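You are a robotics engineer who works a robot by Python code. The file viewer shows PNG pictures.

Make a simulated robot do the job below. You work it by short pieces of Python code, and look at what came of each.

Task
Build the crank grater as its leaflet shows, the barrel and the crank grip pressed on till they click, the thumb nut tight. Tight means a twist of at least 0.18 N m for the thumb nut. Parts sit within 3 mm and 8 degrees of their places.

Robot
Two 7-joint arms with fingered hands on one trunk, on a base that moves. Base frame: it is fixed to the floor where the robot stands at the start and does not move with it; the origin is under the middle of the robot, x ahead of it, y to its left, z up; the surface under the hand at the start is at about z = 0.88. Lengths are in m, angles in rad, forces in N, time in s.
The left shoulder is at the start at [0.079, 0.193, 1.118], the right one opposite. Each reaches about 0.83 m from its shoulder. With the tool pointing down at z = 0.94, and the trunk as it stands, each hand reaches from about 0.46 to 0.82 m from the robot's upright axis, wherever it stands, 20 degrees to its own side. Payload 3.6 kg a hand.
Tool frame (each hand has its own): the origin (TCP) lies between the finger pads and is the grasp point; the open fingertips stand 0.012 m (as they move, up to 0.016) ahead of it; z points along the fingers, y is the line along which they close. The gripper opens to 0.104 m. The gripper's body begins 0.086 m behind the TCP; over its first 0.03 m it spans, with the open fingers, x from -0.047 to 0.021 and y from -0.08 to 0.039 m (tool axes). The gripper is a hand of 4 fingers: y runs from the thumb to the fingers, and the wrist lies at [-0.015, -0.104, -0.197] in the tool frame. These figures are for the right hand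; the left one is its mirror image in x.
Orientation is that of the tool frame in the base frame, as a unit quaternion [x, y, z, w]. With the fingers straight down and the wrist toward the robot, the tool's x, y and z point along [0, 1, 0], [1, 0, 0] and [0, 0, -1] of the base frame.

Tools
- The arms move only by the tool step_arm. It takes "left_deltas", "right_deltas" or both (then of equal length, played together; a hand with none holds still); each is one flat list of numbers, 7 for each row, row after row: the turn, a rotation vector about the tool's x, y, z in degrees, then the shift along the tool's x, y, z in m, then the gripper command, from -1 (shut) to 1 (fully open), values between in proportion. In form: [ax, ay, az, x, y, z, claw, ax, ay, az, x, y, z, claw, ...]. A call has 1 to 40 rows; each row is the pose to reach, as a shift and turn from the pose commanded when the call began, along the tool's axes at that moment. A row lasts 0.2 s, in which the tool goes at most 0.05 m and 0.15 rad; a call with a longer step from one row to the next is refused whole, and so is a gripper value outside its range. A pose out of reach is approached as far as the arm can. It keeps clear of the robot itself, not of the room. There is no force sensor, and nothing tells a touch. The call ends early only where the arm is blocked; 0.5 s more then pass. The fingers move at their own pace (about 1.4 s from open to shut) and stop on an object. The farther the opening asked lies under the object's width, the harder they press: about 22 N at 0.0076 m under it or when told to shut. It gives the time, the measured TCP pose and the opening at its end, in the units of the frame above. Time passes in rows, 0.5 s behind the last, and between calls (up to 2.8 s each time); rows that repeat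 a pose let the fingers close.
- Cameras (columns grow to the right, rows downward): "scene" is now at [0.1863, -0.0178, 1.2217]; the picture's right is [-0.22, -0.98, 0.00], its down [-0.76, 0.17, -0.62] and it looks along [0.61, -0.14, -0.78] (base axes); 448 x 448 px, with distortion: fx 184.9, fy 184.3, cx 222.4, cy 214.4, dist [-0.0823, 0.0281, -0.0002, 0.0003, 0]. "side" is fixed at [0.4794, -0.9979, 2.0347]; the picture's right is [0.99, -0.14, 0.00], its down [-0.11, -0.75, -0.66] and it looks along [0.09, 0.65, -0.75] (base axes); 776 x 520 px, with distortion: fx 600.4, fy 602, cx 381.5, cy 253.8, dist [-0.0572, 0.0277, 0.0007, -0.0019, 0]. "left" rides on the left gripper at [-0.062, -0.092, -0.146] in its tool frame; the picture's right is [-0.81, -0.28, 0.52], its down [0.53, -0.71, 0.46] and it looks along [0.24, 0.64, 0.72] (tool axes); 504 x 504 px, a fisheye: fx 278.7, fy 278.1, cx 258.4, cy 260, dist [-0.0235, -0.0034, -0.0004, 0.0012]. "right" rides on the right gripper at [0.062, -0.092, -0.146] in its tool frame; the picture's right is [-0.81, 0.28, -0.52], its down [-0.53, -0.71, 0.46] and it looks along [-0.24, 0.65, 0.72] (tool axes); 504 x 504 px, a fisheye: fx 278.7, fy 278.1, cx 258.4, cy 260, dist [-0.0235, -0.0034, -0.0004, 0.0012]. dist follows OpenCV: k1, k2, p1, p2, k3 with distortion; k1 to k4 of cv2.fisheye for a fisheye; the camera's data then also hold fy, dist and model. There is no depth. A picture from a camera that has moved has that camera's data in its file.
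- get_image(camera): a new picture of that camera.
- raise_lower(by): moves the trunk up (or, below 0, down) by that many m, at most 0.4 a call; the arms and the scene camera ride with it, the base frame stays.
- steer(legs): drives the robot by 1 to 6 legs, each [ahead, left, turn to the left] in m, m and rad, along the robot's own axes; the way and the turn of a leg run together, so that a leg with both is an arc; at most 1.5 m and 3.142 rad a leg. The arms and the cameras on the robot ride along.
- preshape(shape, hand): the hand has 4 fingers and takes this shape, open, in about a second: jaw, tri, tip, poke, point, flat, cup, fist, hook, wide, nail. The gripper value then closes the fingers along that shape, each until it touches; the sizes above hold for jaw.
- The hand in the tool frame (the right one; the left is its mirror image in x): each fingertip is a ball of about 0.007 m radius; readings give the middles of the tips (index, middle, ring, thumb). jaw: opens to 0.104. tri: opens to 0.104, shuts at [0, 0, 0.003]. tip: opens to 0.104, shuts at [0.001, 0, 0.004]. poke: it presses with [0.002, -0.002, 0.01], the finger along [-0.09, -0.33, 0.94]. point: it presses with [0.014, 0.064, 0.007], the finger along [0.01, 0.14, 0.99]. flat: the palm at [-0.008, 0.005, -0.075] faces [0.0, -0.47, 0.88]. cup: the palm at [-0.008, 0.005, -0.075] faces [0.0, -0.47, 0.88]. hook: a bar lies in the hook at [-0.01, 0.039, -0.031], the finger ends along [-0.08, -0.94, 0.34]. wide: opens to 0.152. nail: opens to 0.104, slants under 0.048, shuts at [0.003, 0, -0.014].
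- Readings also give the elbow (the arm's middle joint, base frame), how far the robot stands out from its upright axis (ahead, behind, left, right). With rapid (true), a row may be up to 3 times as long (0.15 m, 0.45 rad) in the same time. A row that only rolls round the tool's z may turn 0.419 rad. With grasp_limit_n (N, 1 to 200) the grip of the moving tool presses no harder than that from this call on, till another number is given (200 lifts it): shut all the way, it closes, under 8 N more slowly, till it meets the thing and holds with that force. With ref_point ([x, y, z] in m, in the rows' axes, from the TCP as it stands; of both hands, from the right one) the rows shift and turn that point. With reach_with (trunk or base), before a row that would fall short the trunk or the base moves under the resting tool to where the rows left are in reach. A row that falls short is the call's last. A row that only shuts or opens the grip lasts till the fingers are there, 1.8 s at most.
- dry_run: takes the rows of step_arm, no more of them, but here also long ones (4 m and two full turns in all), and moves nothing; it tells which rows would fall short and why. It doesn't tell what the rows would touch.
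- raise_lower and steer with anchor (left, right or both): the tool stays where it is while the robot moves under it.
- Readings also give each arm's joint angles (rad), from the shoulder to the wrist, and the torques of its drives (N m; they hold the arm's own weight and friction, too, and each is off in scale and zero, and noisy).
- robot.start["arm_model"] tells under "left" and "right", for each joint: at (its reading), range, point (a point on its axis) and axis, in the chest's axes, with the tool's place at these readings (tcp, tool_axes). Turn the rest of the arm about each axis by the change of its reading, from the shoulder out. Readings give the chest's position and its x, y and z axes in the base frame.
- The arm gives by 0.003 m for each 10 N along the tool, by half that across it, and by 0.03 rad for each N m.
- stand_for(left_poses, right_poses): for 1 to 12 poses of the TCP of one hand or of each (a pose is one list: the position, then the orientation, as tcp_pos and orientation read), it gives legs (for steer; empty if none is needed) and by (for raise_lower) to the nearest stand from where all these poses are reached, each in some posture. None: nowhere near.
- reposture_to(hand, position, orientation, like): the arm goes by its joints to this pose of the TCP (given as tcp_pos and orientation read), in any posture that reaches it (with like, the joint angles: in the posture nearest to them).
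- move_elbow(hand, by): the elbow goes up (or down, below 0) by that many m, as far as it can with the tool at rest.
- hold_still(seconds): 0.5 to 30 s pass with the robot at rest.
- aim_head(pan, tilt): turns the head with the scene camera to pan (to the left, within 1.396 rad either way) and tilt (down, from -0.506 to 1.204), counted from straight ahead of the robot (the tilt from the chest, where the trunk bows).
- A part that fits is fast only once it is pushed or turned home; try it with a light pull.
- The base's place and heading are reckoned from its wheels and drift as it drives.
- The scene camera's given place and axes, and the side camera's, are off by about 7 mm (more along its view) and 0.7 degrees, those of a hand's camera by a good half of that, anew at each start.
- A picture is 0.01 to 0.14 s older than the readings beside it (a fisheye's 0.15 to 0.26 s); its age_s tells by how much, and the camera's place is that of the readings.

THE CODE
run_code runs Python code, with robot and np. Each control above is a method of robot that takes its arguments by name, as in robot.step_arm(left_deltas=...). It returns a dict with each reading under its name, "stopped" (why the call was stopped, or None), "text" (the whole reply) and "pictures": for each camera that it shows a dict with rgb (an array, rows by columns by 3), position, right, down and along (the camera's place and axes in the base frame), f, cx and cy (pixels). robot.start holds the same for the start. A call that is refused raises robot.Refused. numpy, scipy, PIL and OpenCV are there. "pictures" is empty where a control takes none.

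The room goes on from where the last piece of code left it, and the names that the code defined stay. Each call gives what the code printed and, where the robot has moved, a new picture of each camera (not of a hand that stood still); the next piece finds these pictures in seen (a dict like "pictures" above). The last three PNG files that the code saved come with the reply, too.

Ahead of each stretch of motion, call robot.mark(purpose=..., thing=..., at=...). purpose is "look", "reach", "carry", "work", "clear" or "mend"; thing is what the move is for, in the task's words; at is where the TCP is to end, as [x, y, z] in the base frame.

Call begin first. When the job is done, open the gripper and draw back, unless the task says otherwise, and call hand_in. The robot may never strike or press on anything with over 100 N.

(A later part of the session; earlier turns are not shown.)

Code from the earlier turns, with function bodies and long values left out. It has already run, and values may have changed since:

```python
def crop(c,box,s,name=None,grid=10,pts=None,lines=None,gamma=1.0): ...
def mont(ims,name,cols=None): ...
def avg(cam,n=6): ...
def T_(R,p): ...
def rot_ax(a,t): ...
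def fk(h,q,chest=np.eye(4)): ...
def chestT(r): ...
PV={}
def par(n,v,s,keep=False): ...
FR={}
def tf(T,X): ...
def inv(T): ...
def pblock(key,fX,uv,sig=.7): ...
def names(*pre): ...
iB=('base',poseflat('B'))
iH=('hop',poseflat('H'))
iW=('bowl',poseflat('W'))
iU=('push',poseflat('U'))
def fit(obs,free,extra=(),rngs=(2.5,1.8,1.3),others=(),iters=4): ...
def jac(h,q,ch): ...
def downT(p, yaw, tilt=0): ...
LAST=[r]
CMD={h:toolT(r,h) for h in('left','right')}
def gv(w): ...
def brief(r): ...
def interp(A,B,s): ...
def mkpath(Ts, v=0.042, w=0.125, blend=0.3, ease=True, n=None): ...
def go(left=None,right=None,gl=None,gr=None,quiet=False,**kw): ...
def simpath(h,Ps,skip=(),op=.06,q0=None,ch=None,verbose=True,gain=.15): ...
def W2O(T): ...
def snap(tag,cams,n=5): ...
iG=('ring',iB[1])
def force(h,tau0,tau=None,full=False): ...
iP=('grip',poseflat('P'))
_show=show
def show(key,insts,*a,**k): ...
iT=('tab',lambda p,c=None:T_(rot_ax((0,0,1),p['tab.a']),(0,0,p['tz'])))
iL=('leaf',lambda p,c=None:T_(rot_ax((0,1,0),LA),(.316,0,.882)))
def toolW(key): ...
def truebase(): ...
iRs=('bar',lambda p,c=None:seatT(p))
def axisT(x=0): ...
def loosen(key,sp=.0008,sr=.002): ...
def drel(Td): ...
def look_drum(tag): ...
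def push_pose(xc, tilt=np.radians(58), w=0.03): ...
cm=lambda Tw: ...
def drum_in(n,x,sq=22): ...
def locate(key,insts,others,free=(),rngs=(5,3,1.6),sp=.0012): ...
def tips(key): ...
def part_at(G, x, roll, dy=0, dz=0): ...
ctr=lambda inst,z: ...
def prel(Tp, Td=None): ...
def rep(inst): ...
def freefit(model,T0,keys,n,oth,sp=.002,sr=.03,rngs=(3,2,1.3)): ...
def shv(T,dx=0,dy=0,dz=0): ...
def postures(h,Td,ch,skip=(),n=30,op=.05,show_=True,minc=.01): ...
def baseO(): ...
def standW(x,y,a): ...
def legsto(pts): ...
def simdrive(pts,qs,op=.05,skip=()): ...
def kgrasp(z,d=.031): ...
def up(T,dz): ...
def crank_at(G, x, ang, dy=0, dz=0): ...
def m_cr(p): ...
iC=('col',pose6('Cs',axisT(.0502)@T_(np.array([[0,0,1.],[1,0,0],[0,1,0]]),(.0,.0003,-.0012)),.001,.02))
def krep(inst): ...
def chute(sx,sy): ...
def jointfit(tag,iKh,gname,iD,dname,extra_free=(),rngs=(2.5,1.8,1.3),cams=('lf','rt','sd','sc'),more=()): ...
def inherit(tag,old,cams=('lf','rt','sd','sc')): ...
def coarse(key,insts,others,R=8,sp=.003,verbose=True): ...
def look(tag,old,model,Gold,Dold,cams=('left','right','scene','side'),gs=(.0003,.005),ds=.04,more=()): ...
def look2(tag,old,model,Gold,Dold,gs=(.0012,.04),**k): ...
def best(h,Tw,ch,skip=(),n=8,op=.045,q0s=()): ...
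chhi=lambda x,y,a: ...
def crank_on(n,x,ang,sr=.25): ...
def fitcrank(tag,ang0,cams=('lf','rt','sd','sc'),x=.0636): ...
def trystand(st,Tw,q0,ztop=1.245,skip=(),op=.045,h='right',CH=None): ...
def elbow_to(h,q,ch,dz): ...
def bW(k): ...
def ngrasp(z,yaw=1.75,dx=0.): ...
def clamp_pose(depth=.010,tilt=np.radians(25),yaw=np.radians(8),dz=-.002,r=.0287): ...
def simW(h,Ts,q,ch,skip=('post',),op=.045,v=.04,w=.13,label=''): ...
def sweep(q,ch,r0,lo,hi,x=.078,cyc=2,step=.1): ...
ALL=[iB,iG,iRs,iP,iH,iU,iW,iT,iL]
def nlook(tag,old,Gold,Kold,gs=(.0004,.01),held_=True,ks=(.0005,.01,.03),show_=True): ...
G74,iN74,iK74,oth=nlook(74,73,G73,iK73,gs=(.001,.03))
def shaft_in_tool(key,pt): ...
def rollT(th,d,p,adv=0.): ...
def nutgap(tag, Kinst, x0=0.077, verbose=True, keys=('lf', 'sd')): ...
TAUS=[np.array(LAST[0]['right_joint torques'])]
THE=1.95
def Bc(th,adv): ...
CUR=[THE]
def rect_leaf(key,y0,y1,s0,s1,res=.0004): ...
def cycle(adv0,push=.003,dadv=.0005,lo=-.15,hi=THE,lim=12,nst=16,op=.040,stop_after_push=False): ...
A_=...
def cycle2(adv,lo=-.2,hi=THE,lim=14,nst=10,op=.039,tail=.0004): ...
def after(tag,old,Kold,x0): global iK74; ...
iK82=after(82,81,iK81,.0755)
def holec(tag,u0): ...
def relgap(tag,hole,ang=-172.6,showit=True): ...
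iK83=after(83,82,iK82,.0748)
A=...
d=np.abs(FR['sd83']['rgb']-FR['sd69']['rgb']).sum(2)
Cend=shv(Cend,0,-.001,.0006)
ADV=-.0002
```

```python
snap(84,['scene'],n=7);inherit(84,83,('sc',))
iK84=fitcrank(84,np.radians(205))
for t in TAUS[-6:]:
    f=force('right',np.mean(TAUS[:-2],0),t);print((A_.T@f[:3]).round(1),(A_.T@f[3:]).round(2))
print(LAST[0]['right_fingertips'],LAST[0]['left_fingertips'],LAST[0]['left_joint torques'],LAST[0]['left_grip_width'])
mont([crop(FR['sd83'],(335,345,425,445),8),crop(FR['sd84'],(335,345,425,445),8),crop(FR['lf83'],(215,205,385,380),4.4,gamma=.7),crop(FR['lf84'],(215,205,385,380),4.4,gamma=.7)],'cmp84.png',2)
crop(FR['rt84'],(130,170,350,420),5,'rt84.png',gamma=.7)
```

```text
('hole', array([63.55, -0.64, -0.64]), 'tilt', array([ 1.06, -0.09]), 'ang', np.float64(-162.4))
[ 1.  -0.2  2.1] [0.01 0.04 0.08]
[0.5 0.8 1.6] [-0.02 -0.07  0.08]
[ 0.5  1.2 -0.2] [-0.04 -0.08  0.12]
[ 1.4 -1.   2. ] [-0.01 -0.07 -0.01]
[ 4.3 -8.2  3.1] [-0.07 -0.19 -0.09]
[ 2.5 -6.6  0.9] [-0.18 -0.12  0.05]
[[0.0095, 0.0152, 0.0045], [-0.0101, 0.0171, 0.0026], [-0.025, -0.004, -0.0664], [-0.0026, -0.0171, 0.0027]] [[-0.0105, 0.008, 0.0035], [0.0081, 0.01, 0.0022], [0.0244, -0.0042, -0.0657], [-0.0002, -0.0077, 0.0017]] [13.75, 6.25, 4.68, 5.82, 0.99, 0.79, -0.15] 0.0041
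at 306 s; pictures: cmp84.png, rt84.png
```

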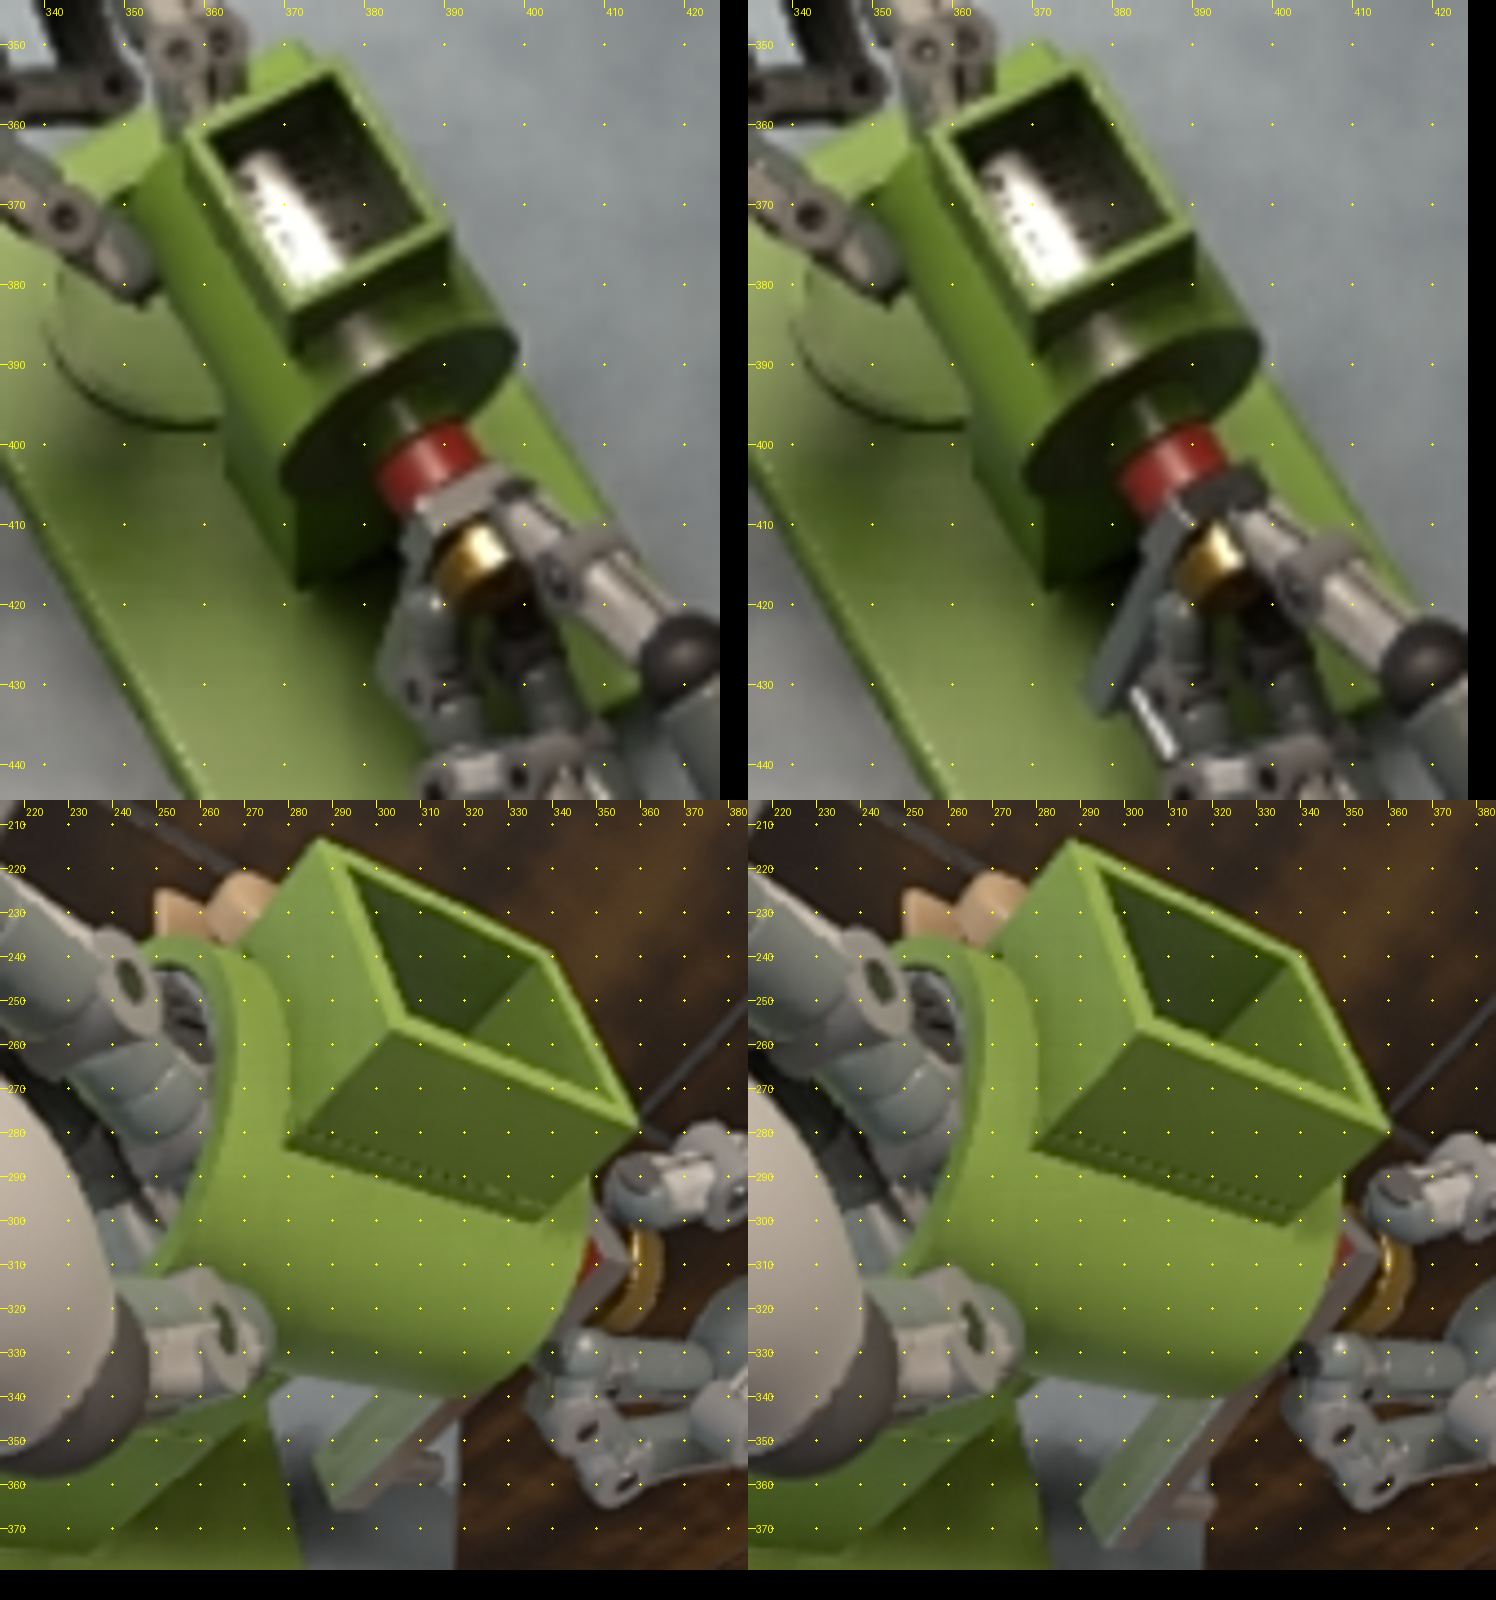

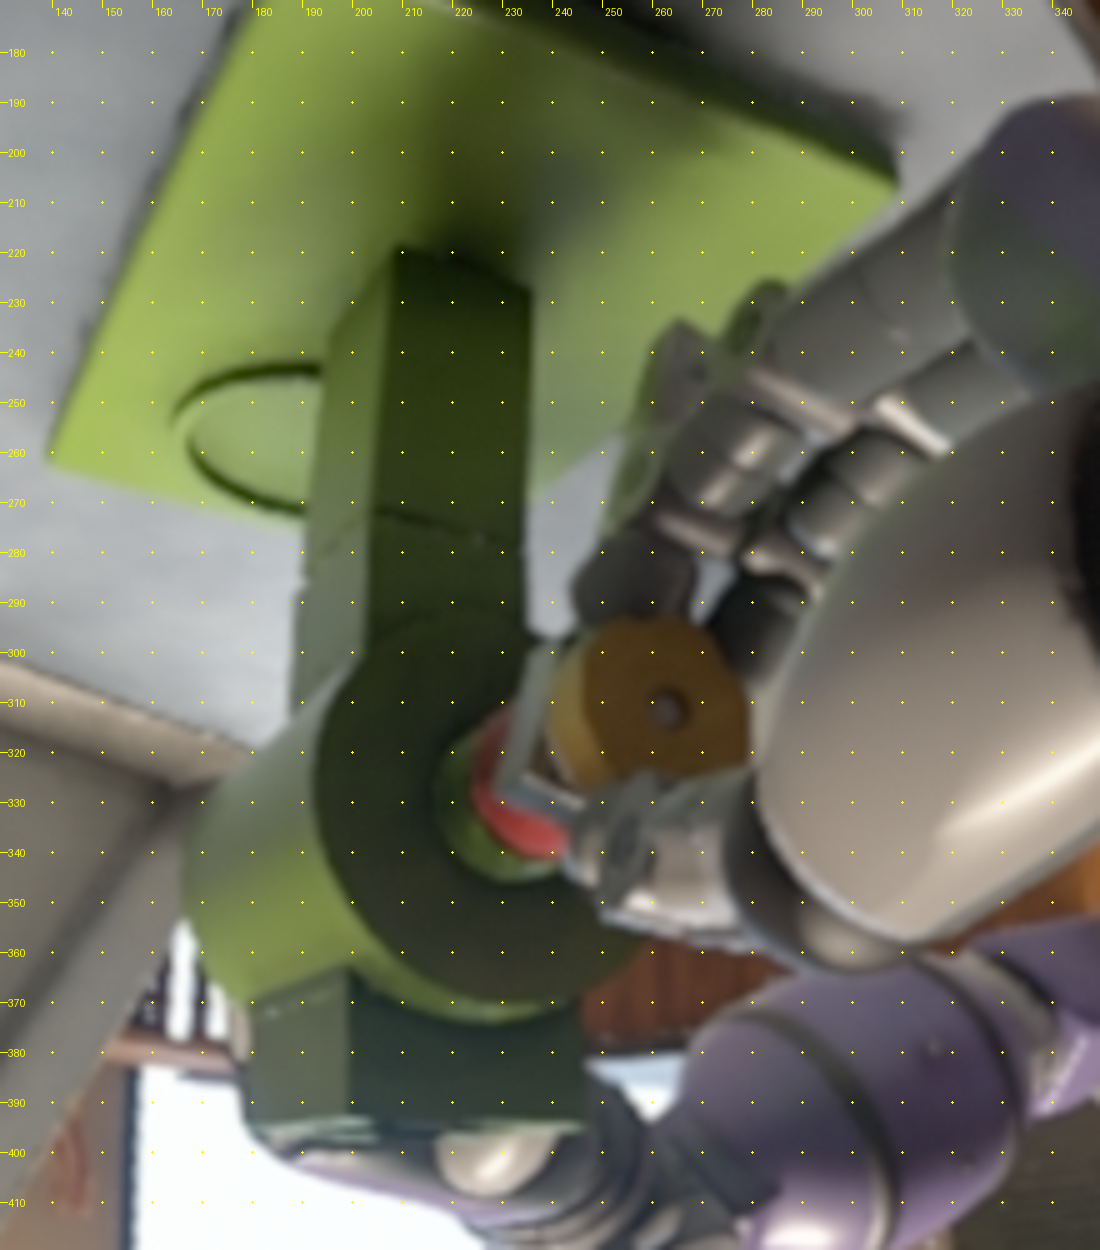

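```python
T,J,pts=jac('right',np.array(LAST[0]['right_joint angles']),chestT(LAST[0]));A_=W2O(axisT())[:3,:3]
Jn=np.vstack([A_.T@J[:3],A_.T@J[3:]]).T;sgm=np.array([.5,.6,.35,.35,.12,.12,.03]);TB=np.mean(TAUS[:-2],0)
def wrench(t):
    Aw=Jn/sgm[:,None];reg=np.diag(1/np.array([15,15,15,2,.12,.12]));H=Aw.T@Aw+reg@reg;x=np.linalg.solve(H,Aw.T@((np.array(t)-TB)/sgm));return x[:3].round(1),'twist',round(-x[3],3),'+-',round(np.sqrt(np.linalg.inv(H)[3,3]),3)
for t in TAUS: print(wrench(t))
```

```text
(array([-2.2,  1. , -2.8]), 'twist', np.float64(0.053), '+-', np.float64(0.077))
(array([-1. , -0.7, -0.3]), 'twist', np.float64(-0.042), '+-', np.float64(0.077))
(array([-1.6, -0.6,  0.4]), 'twist', np.float64(0.036), '+-', np.float64(0.077))
(array([ 0.6,  1.1, -1.6]), 'twist', np.float64(-0.03), '+-', np.float64(0.077))
(array([-1.7, -1.1,  1.2]), 'twist', np.float64(-0.01), '+-', np.float64(0.077))
(array([-0.5,  0.5, -1.6]), 'twist', np.float64(0.038), '+-', np.float64(0.077))
(array([ 2.3, -0.2, -0.4]), 'twist', np.float64(0.011), '+-', np.float64(0.077))
(array([ 1. , -0.5,  2.2]), 'twist', np.float64(-0.059), '+-', np.float64(0.077))
(array([0.6, 0.6, 1.5]), 'twist', np.float64(-0.004), '+-', np.float64(0.077))
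(array([ 0.8,  0.8, -0.4]), 'twist', np.float64(-0.01), '+-', np.float64(0.077))
(array([ 1.5, -0.9,  1.9]), 'twist', np.float64(0.019), '+-', np.float64(0.077))
(array([ 4.4, -7.7,  2.9]), 'twist', np.float64(0.147), '+-', np.float64(0.077))
(array([ 2.9, -6.6,  0.7]), 'twist', np.float64(0.193), '+-', np.float64(0.077))
at 306 s; pictures: none, as the robot has not moved
```

```python
def tighten(adv,lo=.95,hi=THE,lim=200,op=.039,nst=9):
    C=CMD['right'].copy();g0=gv(op);rows=[C];gs=[g0];th0=CUR[0];Rz=lambda a:T_(rot_ax((0,0,1),a),(0,0,0))
    T1=Bc(th0-.13,adv);T1[:3,3]=Bc(1.4,adv)[:3,3];rows+=[T1];gs+=[g0];tot=th0-.13-lo
    for s in(.4,.8,1): rows+=[T1@Rz(-tot*s)];gs+=[g0]
    T2=rows[-1];rows+=[T2]*4;gs+=[-1]*4
    for s in np.linspace(0,1,nst+1)[1:]: rows+=[T2@Rz((hi-lo)*s)];gs+=[-1]
    m=go(right=rows,gr=gs,grasp_limit_n=lim,quiet=True);CUR[0]=hi;TAUS.append(np.array(m['right_joint torques']));print('t',m['time'],'tau',m['right_joint torques'],'w',m['right_grip_width'],m['stopped'],m['right_fingertips']);return m
Cend=shv(Cend,0,.0003,0)
m=tighten(-.0002);print(wrench(m['right_joint torques']))
snap(85,['left','right','side','scene'],n=7);inherit(85,84)
for kk in('lf85','rt85'): coarse(kk,[iRs],ALL,verbose=False);locate(kk,[iRs,iB,iG,iT,iU],ALL,rngs=(2,1.5),sp=.003)
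iK85=fitcrank(85,np.radians(205))
mont([crop(FR['sd85'],(335,345,425,445),8),crop(FR['lf85'],(215,205,385,380),4.4,gamma=.7),crop(FR['rt84'],(205,250,305,370),6.5,gamma=.7),crop(FR['rt85'],(205,250,305,370),6.5,gamma=.7)],'cmp85.png',2)
```

```text
t 312.3 tau [15.01, 0.1, 1.49, 5.48, 0.52, -1.42, 0.33] w 0.0174 None [[0.0116, 0.0162, 0.0041], [-0.0095, 0.0159, 0.0021], [-0.0249, -0.0039, -0.0656], [-0.007, -0.0146, 0.0004]]
(array([ 4.5, -4.3, -1.9]), 'twist', np.float64(0.535), '+-', np.float64(0.077))
('hole', array([63.81,  0.24, -1.29]), 'tilt', array([ 1.66, -0.84]), 'ang', np.float64(-155.9))
at 312 s; pictures: scene, side, cmp85.png
```

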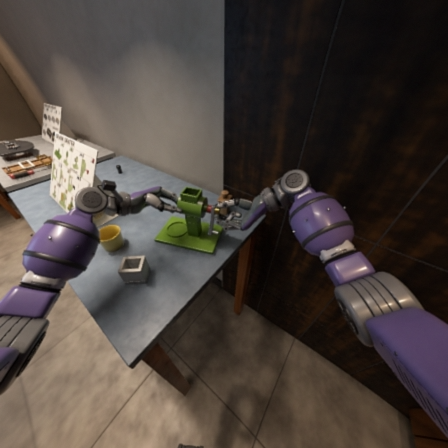

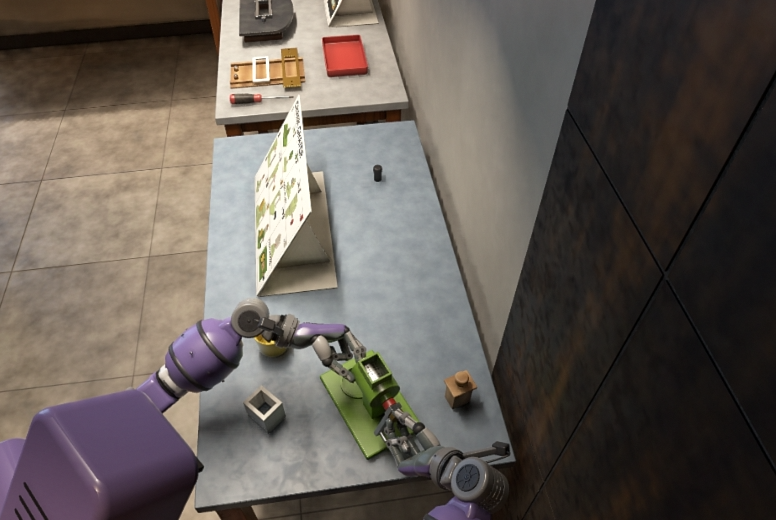

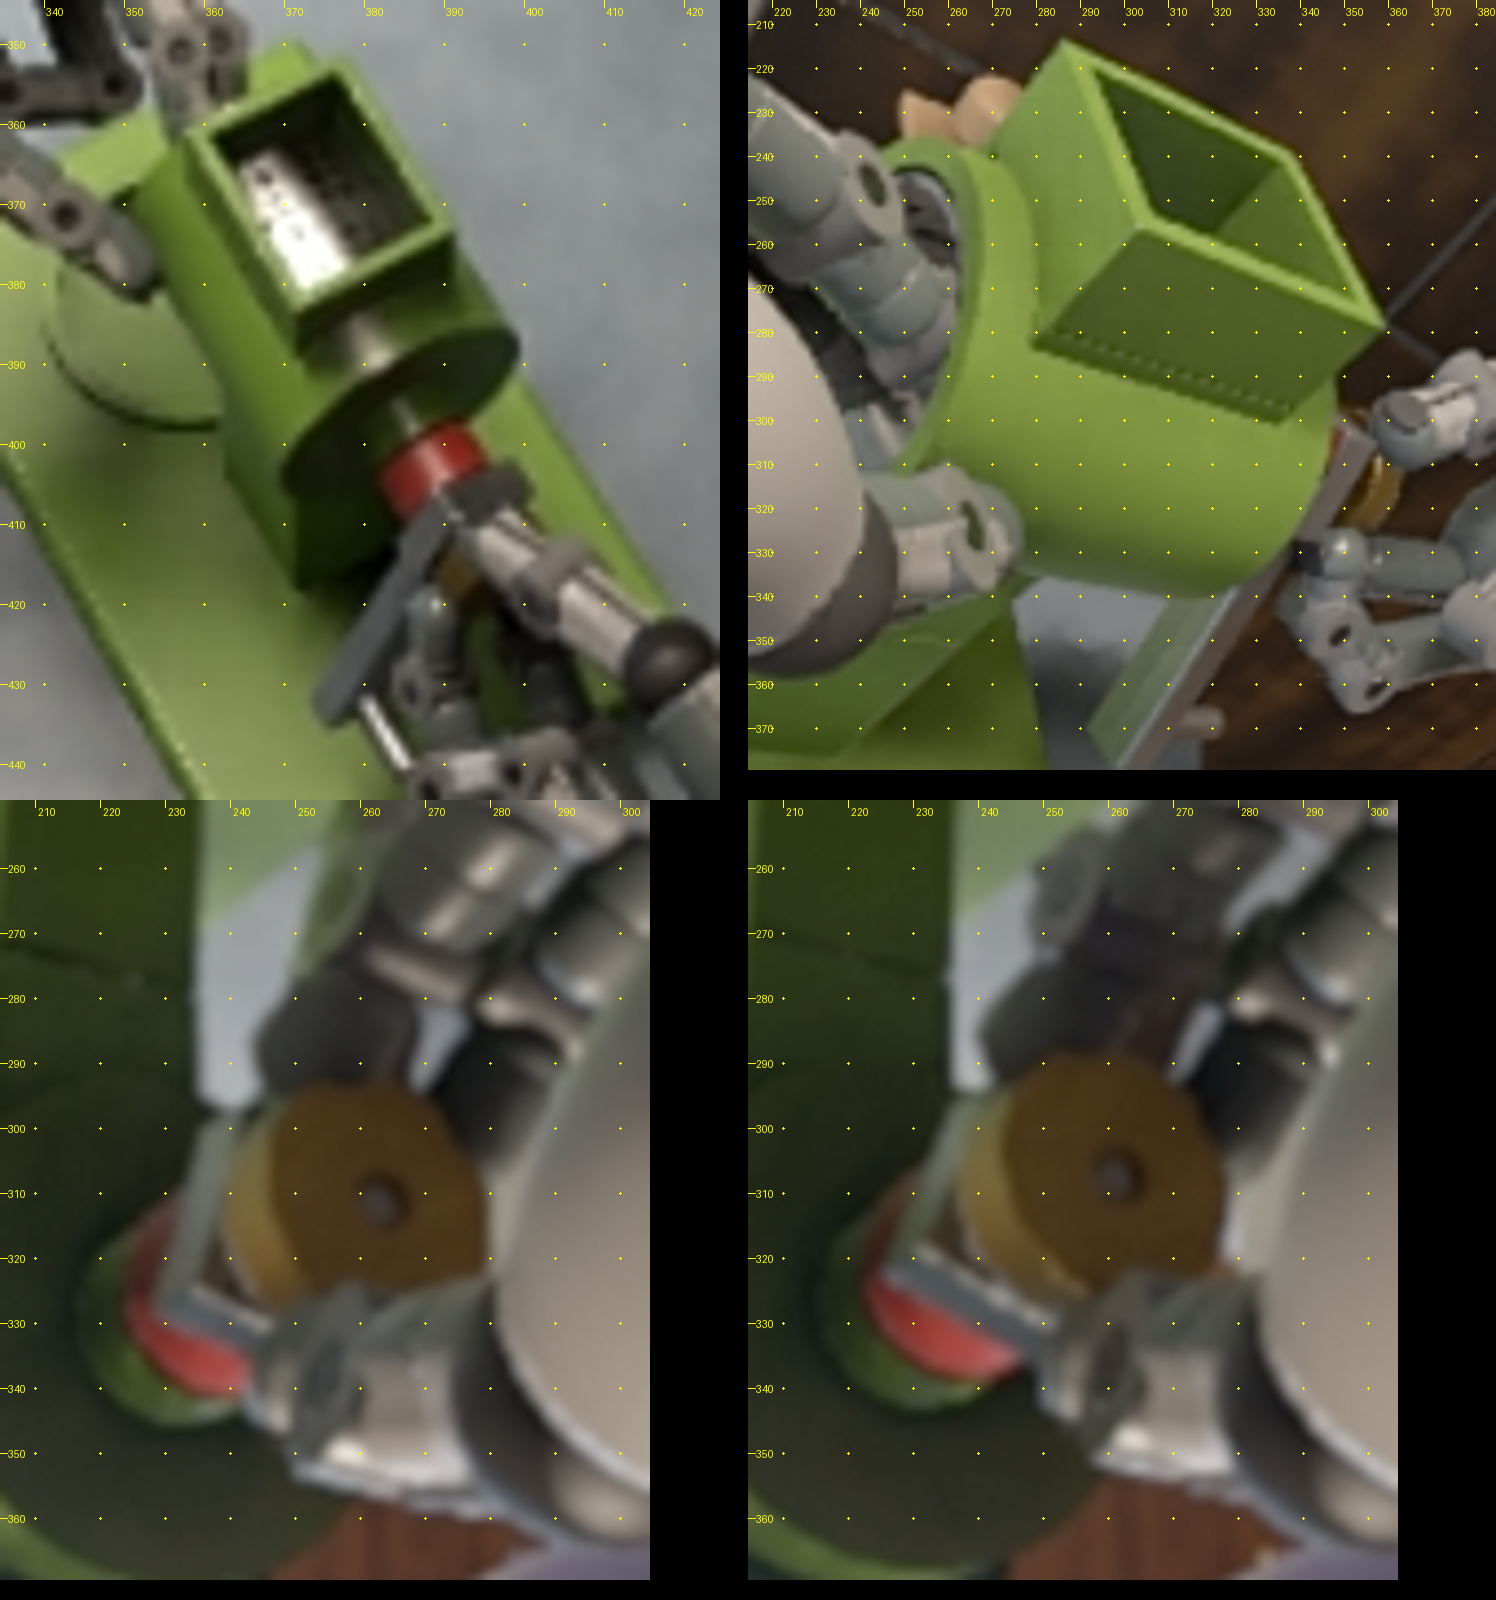

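```python
CHmid=inv(baseO())@chestT(LAST[0]);Pp=iP[1](PV,None)[:3,3]
qr=np.array(LAST[0]['right_joint angles']);chO=chestT(LAST[0]);C=CMD['right'].copy()
DS=(.11,.03,.6);preW=downT([Pp[0],Pp[1],1.24],1.6);Rtr=baseO()@inv(standW(*DS))@preW;print((inv(standW(*DS))@preW)[:3,3])
PR=mkpath([C,shv(C,.06),shv(interp(C,Rtr,.4),.06,0,.04),Rtr],v=.04,w=.14,blend=.3);qt=simpath('right',PR,skip=('post',),gain=0)
for dz in(0,.08,.12,.16):
    qe=elbow_to('right',qt,chO,dz);print('dz',dz,qe.round(2),fk('right',qe,chO)[1][3].round(3))
    for st in[(.12,-.17,.6),(.12,-.1,.6),(.12,0,.6),(.12,.1,.6),(.10,-.17,.9),(.10,-.08,.9),(.1,.02,.9)]:
        for yaw in(1.3,1.6):
            r_=trystand(st,downT(Pp+[0,0,.037],yaw),qe,CH=CHmid,skip=('grip',))
            if r_[0][0]>.02 and r_[1]<.002: print('  ',st,yaw,r_)
```

```text
[ 0.583  -0.1195  1.24  ]
right 26 rows; err 0.0 lim (0.07, 6, 11) {'wall': (0.025, 8, 9)} end q [ 1.95  0.41 -0.65  1.19  1.36 -1.78 -0.31] elbow [ 0.553 -0.962  1.237]
dz 0 [ 1.95  0.41 -0.65  1.19  1.36 -1.78 -0.31] [ 0.553 -0.962  1.237]
dz 0.08 [ 2.32  0.61 -1.43  1.19  1.95 -1.38 -0.34] [ 0.541 -1.019  1.317]
dz 0.12 [ 2.52  0.6  -1.81  1.19  2.22 -1.22 -0.43] [ 0.525 -1.026  1.357]
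   (0.12, -0.1, 0.6) 1.3 ((0.029, 'leaf', 2), np.float64(0.0), np.float64(0.41), [2.06, 0.24, -2.15, 1.09, 1.87, -0.48, 0.09], [0.559, -0.095, 1.23])
   (0.12, 0, 0.6) 1.3 ((0.036, 'leaf', 1), np.float64(0.0), np.float64(0.31), [2.18, 0.54, -2.25, 1.51, 1.6, -0.39, 0.31], [0.584, -0.087, 1.259])
   (0.12, 0.1, 0.6) 1.3 ((0.033, 'leaf', 1), np.float64(0.0), np.float64(0.25), [2.21, 0.87, -2.25, 1.77, 1.45, -0.42, 0.28], [0.581, -0.089, 1.254])
   (0.1, -0.17, 0.9) 1.3 ((0.028, 'leaf', 2), np.float64(0.0), np.float64(0.41), [2.05, 0.49, -2.16, 1.04, 1.86, -0.49, 0.11], [0.563, -0.098, 1.225])
   (0.1, -0.08, 0.9) 1.3 ((0.031, 'leaf', 1), np.float64(0.0), np.float64(0.29), [2.19, 0.76, -2.27, 1.45, 1.56, -0.42, 0.37], [0.592, -0.093, 1.252])
   (0.1, 0.02, 0.9) 1.3 ((0.028, 'leaf', 1), np.float64(0.0), np.float64(0.16), [2.27, 1.09, -2.31, 1.75, 1.36, -0.46, 0.39], [0.596, -0.096, 1.248])
dz 0.16 [ 2.71  0.53 -2.18  1.19  2.55 -1.09 -0.58] [ 0.502 -1.02   1.397]
   (0.12, -0.1, 0.6) 1.3 ((0.048, 'leaf', 1), np.float64(0.0), np.float64(0.1), [2.18, 0.13, -2.46, 1.09, 2.37, -0.32, -0.15], [0.544, -0.071, 1.262])
   (0.12, -0.1, 0.6) 1.6 ((0.021, 'leaf', 2), np.float64(0.0), np.float64(0.25), [2.04, 0.19, -2.21, 0.9, 2.49, -0.58, -0.72], [0.553, -0.081, 1.222])
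   (0.12, 0, 0.6) 1.3 ((0.06, 'leaf', 1), np.float64(0.0), np.float64(0.0), [2.34, 0.38, -2.57, 1.51, 2.02, -0.16, 0.12], [0.568, -0.05, 1.302])
   (0.12, 0, 0.6) 1.6 ((0.035, 'leaf', 1), np.float64(0.0), np.float64(0.26), [2.18, 0.5, -2.3, 1.36, 2.38, -0.43, -0.67], [0.582, -0.076, 1.259])
   (0.12, 0.1, 0.6) 1.3 ((0.058, 'leaf', 1), np.float64(0.0), np.float64(0.0), [2.4, 0.72, -2.57, 1.77, 1.56, -0.21, 0.33], [0.577, -0.056, 1.3])
   (0.12, 0.1, 0.6) 1.6 ((0.041, 'leaf', 1), np.float64(0.0), np.float64(0.12), [2.28, 0.79, -2.38, 1.63, 2.28, -0.4, -0.71], [0.582, -0.069, 1.27])
   (0.1, -0.17, 0.9) 1.3 ((0.046, 'leaf', 2), np.float64(0.0), np.float64(0.05), [2.18, 0.37, -2.51, 1.04, 2.34, -0.34, -0.1], [0.547, -0.076, 1.257])
   (0.1, -0.08, 0.9) 1.3 ((0.05, 'leaf', 1), np.float64(0.0), np.float64(0.0), [2.33, 0.64, -2.57, 1.45, 1.81, -0.24, 0.31], [0.579, -0.066, 1.287])
   (0.1, -0.08, 0.9) 1.6 ((0.033, 'leaf', 1), np.float64(0.0), np.float64(0.17), [2.2, 0.71, -2.36, 1.31, 2.36, -0.42, -0.61], [0.588, -0.08, 1.256])
   (0.1, 0.02, 0.9) 1.3 ((0.044, 'leaf', 1), np.float64(0.0), np.float64(0.0), [2.43, 1.0, -2.56, 1.75, 1.41, -0.33, 0.45], [0.594, -0.077, 1.278])
   (0.1, 0.02, 0.9) 1.6 ((0.038, 'leaf', 1), np.float64(0.0), np.float64(0.0), [2.36, 1.01, -2.48, 1.62, 2.18, -0.39, -0.57], [0.596, -0.076, 1.267])
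at 312 s; pictures: none, as the robot has not moved
```

```python
DS=(.12,-.03,.6);GY=1.35;preW=downT([Pp[0]-.02,Pp[1],1.235],GY);Rtr=baseO()@inv(standW(*DS))@preW
C1=shv(C@T_(rot_ax((0,0,1),-.25),(0,0,0)),.055);C2=shv(C@T_(rot_ax((0,0,1),-.95),(0,0,0)),.085,0,.05);C2=interp(C2,Rtr,.15)
PR=[shv(C,.006),shv(C,.022)]+mkpath([shv(C,.022),C1,C2,Rtr],v=.042,w=.145,blend=.45,ease=False);PR=PR[:-1]+[interp(PR[-2],PR[-1],.7),PR[-1]]
qt=simpath('right',PR,skip=('post',),gain=0)
CL=CMD['left'].copy();Ltr=CL.copy();Ltr[:3,3]=tf(baseO(),np.array([[.53,.16,1.26]]))[0];Ltr[:3,:3]=interp(CL,W2O(push_pose(-.05)),.5)[:3,:3]
PL=mkpath([CL,shv(CL,-.05,0,.004),shv(CL,-.065,-.02,.10),Ltr],v=.03,blend=.3);ql=simpath('left',PL,skip=('post',),gain=0,op=.03)
qe=elbow_to('right',qt,chO,.135);print(qe.round(2),trystand(DS,downT(Pp+[0,0,.037],GY),qe,CH=CHmid,skip=('grip',)))
way=[(-.09,-.67,.52),(-.09,-.47,.52),DS];simdrive(way,{'left':ql,'right':qe})
print([(inv(W2O(axisT()))@P_)[:3,3].round(3).tolist() for P_ in PL[:6]])
```

```text
right 25 rows; err 0.0 lim (0.34, 6, 24) {} end q [ 1.98  0.33 -0.79  1.26  1.24 -1.67  0.06] elbow [ 0.547 -0.934  1.243]
left 13 rows; err 0.0 lim (0.49, 6, 12) {} end q [ 1.55  0.79 -0.34  1.8   1.41 -1.51  1.03] elbow [ 0.145 -0.376  1.153]
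[ 2.58  0.47 -1.89  1.26  2.09 -1.06 -0.  ] ((0.028, 'leaf', 1), np.float64(0.0), np.float64(0.4), [2.11, 0.47, -2.16, 1.38, 1.73, -0.44, 0.13], [0.582, -0.094, 1.243])
legs 0.294 {}
[[-0.039, -0.027, 0.004], [-0.062, -0.027, 0.006], [-0.078, -0.031, 0.025], [-0.083, -0.036, 0.052], [-0.087, -0.042, 0.078], [-0.084, -0.046, 0.105]]
at 312 s; pictures: none, as the robot has not moved
```

```python
robot.mark(purpose='clear',thing='thumb nut',at=[float(v) for v in Rtr[:3,3]])
go(left=[CL],right=[C],gl=gv(.030),gr=gv(.042),quiet=True);print(LAST[0]['left_fingertips'],LAST[0]['right_fingertips'],wrench(LAST[0]['right_joint torques']))
if LAST[0]['left_grip_width']<.024 or LAST[0]['right_grip_width']<.035: go(left=[CL]*2,right=[C]*2,quiet=True)
go(left=PL,right=PR)
snap(86,['left','right','side','scene'],n=7);inherit(86,85)
for kk in('lf86','rt86'): coarse(kk,[iRs],ALL,verbose=False);locate(kk,[iRs,iB,iG,iT,iU,iH,iW],ALL,rngs=(2,1.5),sp=.003)
iK86=fitcrank(86,np.radians(190))
mont([crop(FR['sc86'],(165,170,255,260),7),crop(FR['sd86'],(340,345,440,455),6),show('lf86',[iK86,iC,iRs],None,630,gamma=.7),show('rt86',[iK86,iC,iRs],None,630,gamma=.7)],'a86.png',2)
```

```text
[[-0.0096, 0.022, 0.0042], [0.0098, 0.0229, 0.0035], [0.0252, -0.0073, -0.0562], [0.0006, -0.0225, 0.003]] [[0.0088, 0.0277, 0.0047], [-0.0094, 0.0272, 0.0034], [-0.0251, -0.0072, -0.0563], [-0.0001, -0.0289, 0.003]] (array([0.8, 0.2, 0.5]), 'twist', np.float64(-0.047), '+-', np.float64(0.077))
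left t 319.2 pos [0.4882, -0.47, 1.2564] off(tool,mm) [ 2.1 -0.6  3. ] deg [-0.07  0.01 -0.1 ] w 0.0324 q [1.541, 0.782, -0.33, 1.812, 1.398, -1.517, 1.031] elb [0.1451, -0.3797, 1.1529] chest [0.1343, -0.8474, 1.228]
right t 319.2 pos [0.6438, -0.6258, 1.2338] off(tool,mm) [ 1.5 -0.6  1.2] deg [ 0.13  0.09 -0.26] w 0.0425 q [1.974, 0.332, -0.778, 1.267, 1.237, -1.674, 0.047] elb [0.5488, -0.934, 1.2401] chest [0.1343, -0.8474, 1.228]
('hole', array([63.63,  0.39, -0.46]), 'tilt', array([1.77, 0.17]), 'ang', np.float64(-165.0))
at 319 s; pictures: scene, right, left, side, a86.png
```

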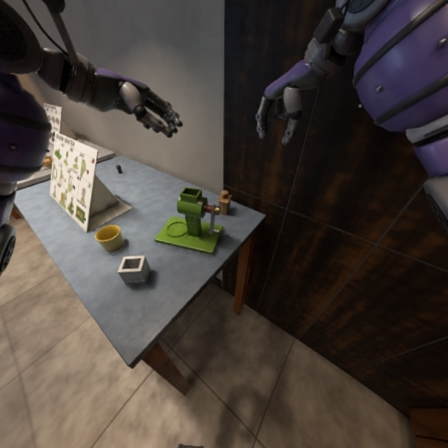

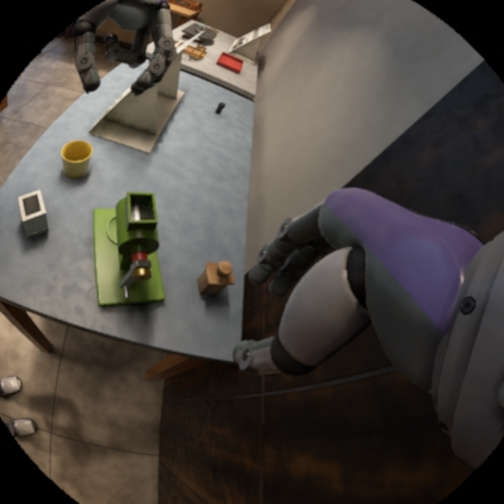

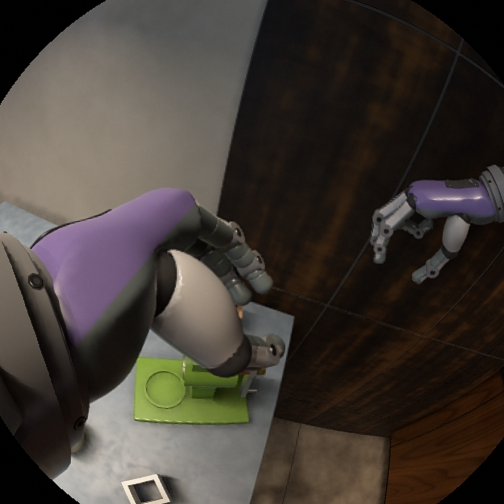

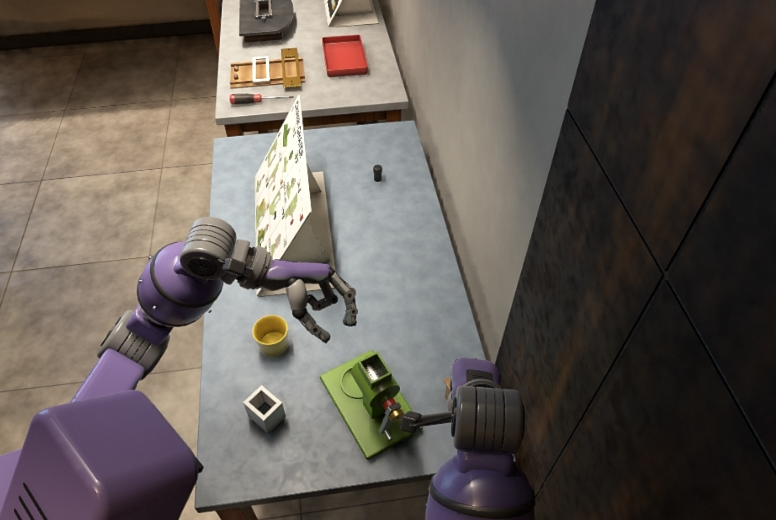

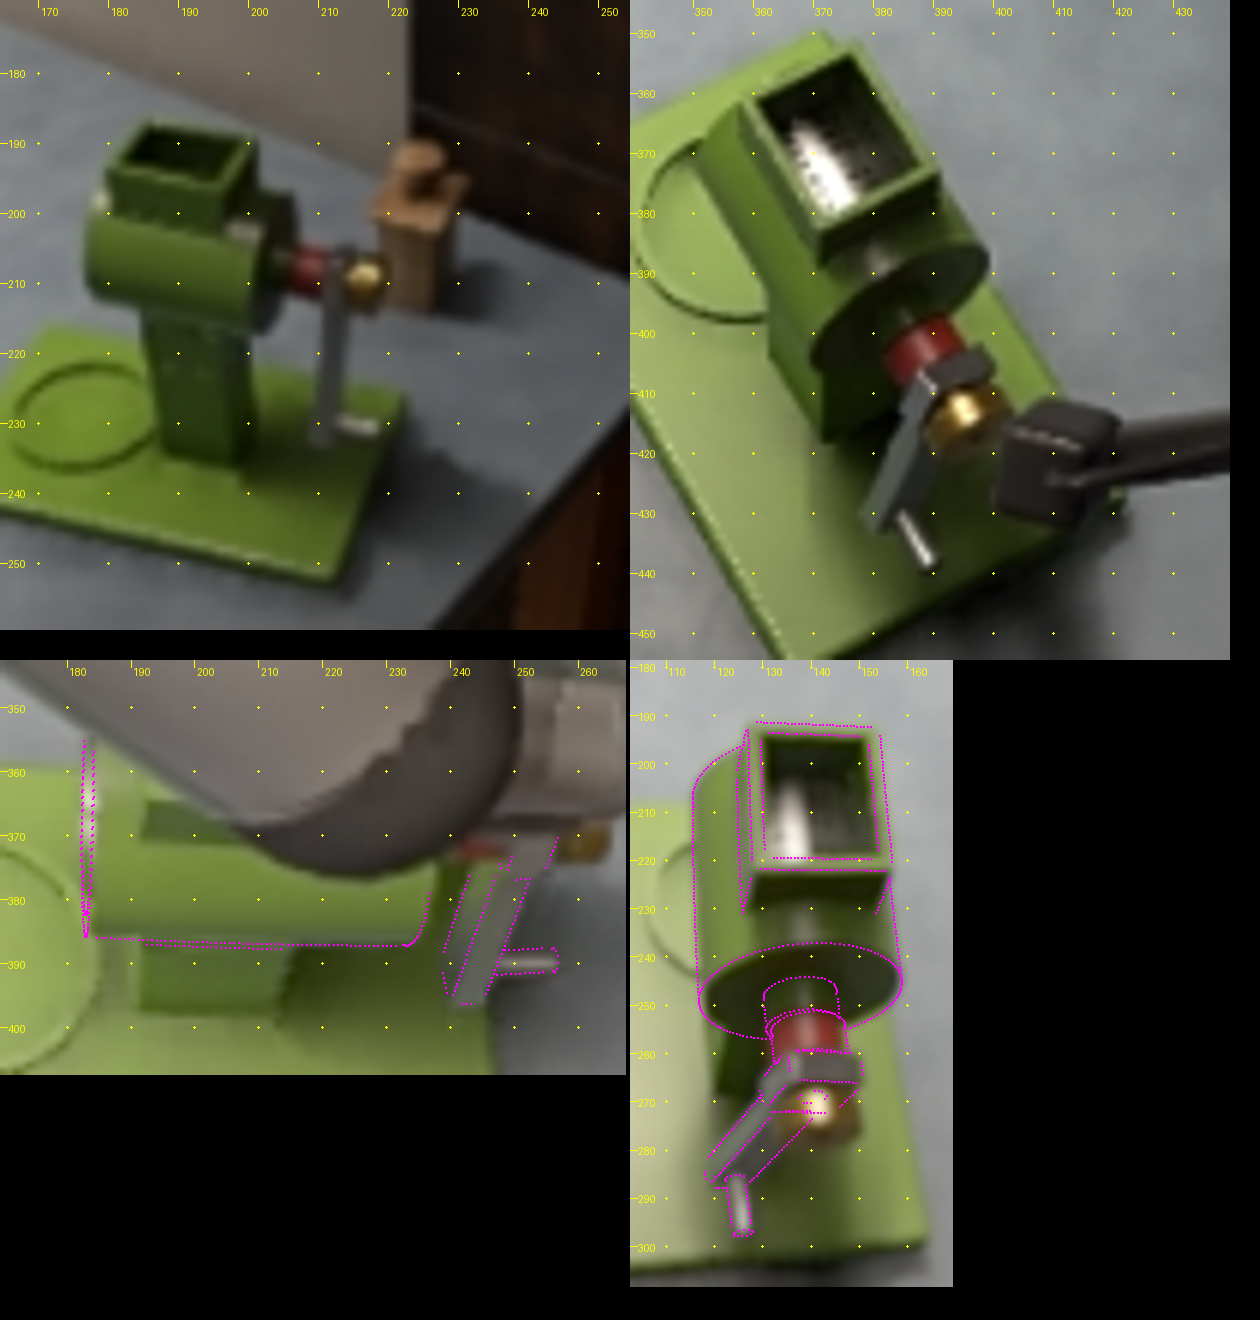

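```python
import inspect
from PIL import Image
ims=[]
for cam in('side','scene'):
    a=avg(cam,3)
    print(type(a), a.keys() if isinstance(a,dict) else a.shape)
    im=Image.fromarray(np.clip(a['rgb'],0,255).astype(np.uint8)) if isinstance(a,dict) else None
    im=im.resize((im.width*2,im.height*2),Image.LANCZOS);im.save(f'now_{cam}.png')
brief(LAST[0]);print(truebase())
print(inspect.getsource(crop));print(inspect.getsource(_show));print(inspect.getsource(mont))
```

```text
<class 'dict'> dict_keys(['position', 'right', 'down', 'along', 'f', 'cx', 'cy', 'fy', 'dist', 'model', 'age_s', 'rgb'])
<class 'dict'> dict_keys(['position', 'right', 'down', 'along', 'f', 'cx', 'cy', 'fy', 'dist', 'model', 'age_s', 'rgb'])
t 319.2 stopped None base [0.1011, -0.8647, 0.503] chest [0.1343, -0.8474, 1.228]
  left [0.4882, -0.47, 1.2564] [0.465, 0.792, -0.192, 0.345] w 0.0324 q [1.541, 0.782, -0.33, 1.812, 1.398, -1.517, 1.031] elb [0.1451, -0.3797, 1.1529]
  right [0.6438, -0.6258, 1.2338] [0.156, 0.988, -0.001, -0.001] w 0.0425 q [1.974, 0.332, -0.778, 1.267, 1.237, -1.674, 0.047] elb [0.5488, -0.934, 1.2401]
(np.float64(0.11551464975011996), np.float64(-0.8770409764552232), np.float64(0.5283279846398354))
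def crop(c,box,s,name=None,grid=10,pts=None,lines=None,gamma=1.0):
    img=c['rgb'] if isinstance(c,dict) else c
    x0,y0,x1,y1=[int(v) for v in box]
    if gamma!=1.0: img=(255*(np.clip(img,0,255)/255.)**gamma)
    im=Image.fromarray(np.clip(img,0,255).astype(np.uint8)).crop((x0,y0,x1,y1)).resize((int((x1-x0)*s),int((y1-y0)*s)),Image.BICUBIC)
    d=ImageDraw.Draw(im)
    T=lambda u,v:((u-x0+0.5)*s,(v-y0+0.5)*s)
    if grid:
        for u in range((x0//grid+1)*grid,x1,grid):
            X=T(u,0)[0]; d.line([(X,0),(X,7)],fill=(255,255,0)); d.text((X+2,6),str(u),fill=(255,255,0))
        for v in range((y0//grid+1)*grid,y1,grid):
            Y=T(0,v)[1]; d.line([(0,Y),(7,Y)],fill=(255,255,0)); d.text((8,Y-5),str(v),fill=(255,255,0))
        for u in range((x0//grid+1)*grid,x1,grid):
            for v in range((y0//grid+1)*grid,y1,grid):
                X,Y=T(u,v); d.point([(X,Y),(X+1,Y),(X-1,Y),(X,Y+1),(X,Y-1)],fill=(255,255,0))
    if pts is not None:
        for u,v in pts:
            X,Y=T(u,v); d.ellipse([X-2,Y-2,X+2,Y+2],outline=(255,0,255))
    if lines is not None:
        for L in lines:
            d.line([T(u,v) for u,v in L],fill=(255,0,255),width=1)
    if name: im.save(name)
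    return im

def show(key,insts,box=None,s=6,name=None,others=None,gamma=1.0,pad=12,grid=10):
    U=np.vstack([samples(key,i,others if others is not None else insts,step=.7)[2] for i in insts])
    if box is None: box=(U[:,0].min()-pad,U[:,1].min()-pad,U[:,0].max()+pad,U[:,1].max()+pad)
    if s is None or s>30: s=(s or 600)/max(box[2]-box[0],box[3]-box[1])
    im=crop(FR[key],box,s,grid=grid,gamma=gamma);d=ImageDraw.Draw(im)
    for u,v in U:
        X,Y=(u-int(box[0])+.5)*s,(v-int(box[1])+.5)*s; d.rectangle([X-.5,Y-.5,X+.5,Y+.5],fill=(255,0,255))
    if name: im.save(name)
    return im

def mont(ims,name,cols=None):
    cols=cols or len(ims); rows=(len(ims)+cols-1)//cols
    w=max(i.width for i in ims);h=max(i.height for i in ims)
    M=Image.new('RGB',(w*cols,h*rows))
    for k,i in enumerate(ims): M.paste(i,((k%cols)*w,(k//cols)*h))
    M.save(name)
at 319 s; pictures: now_side.png, now_scene.png
```

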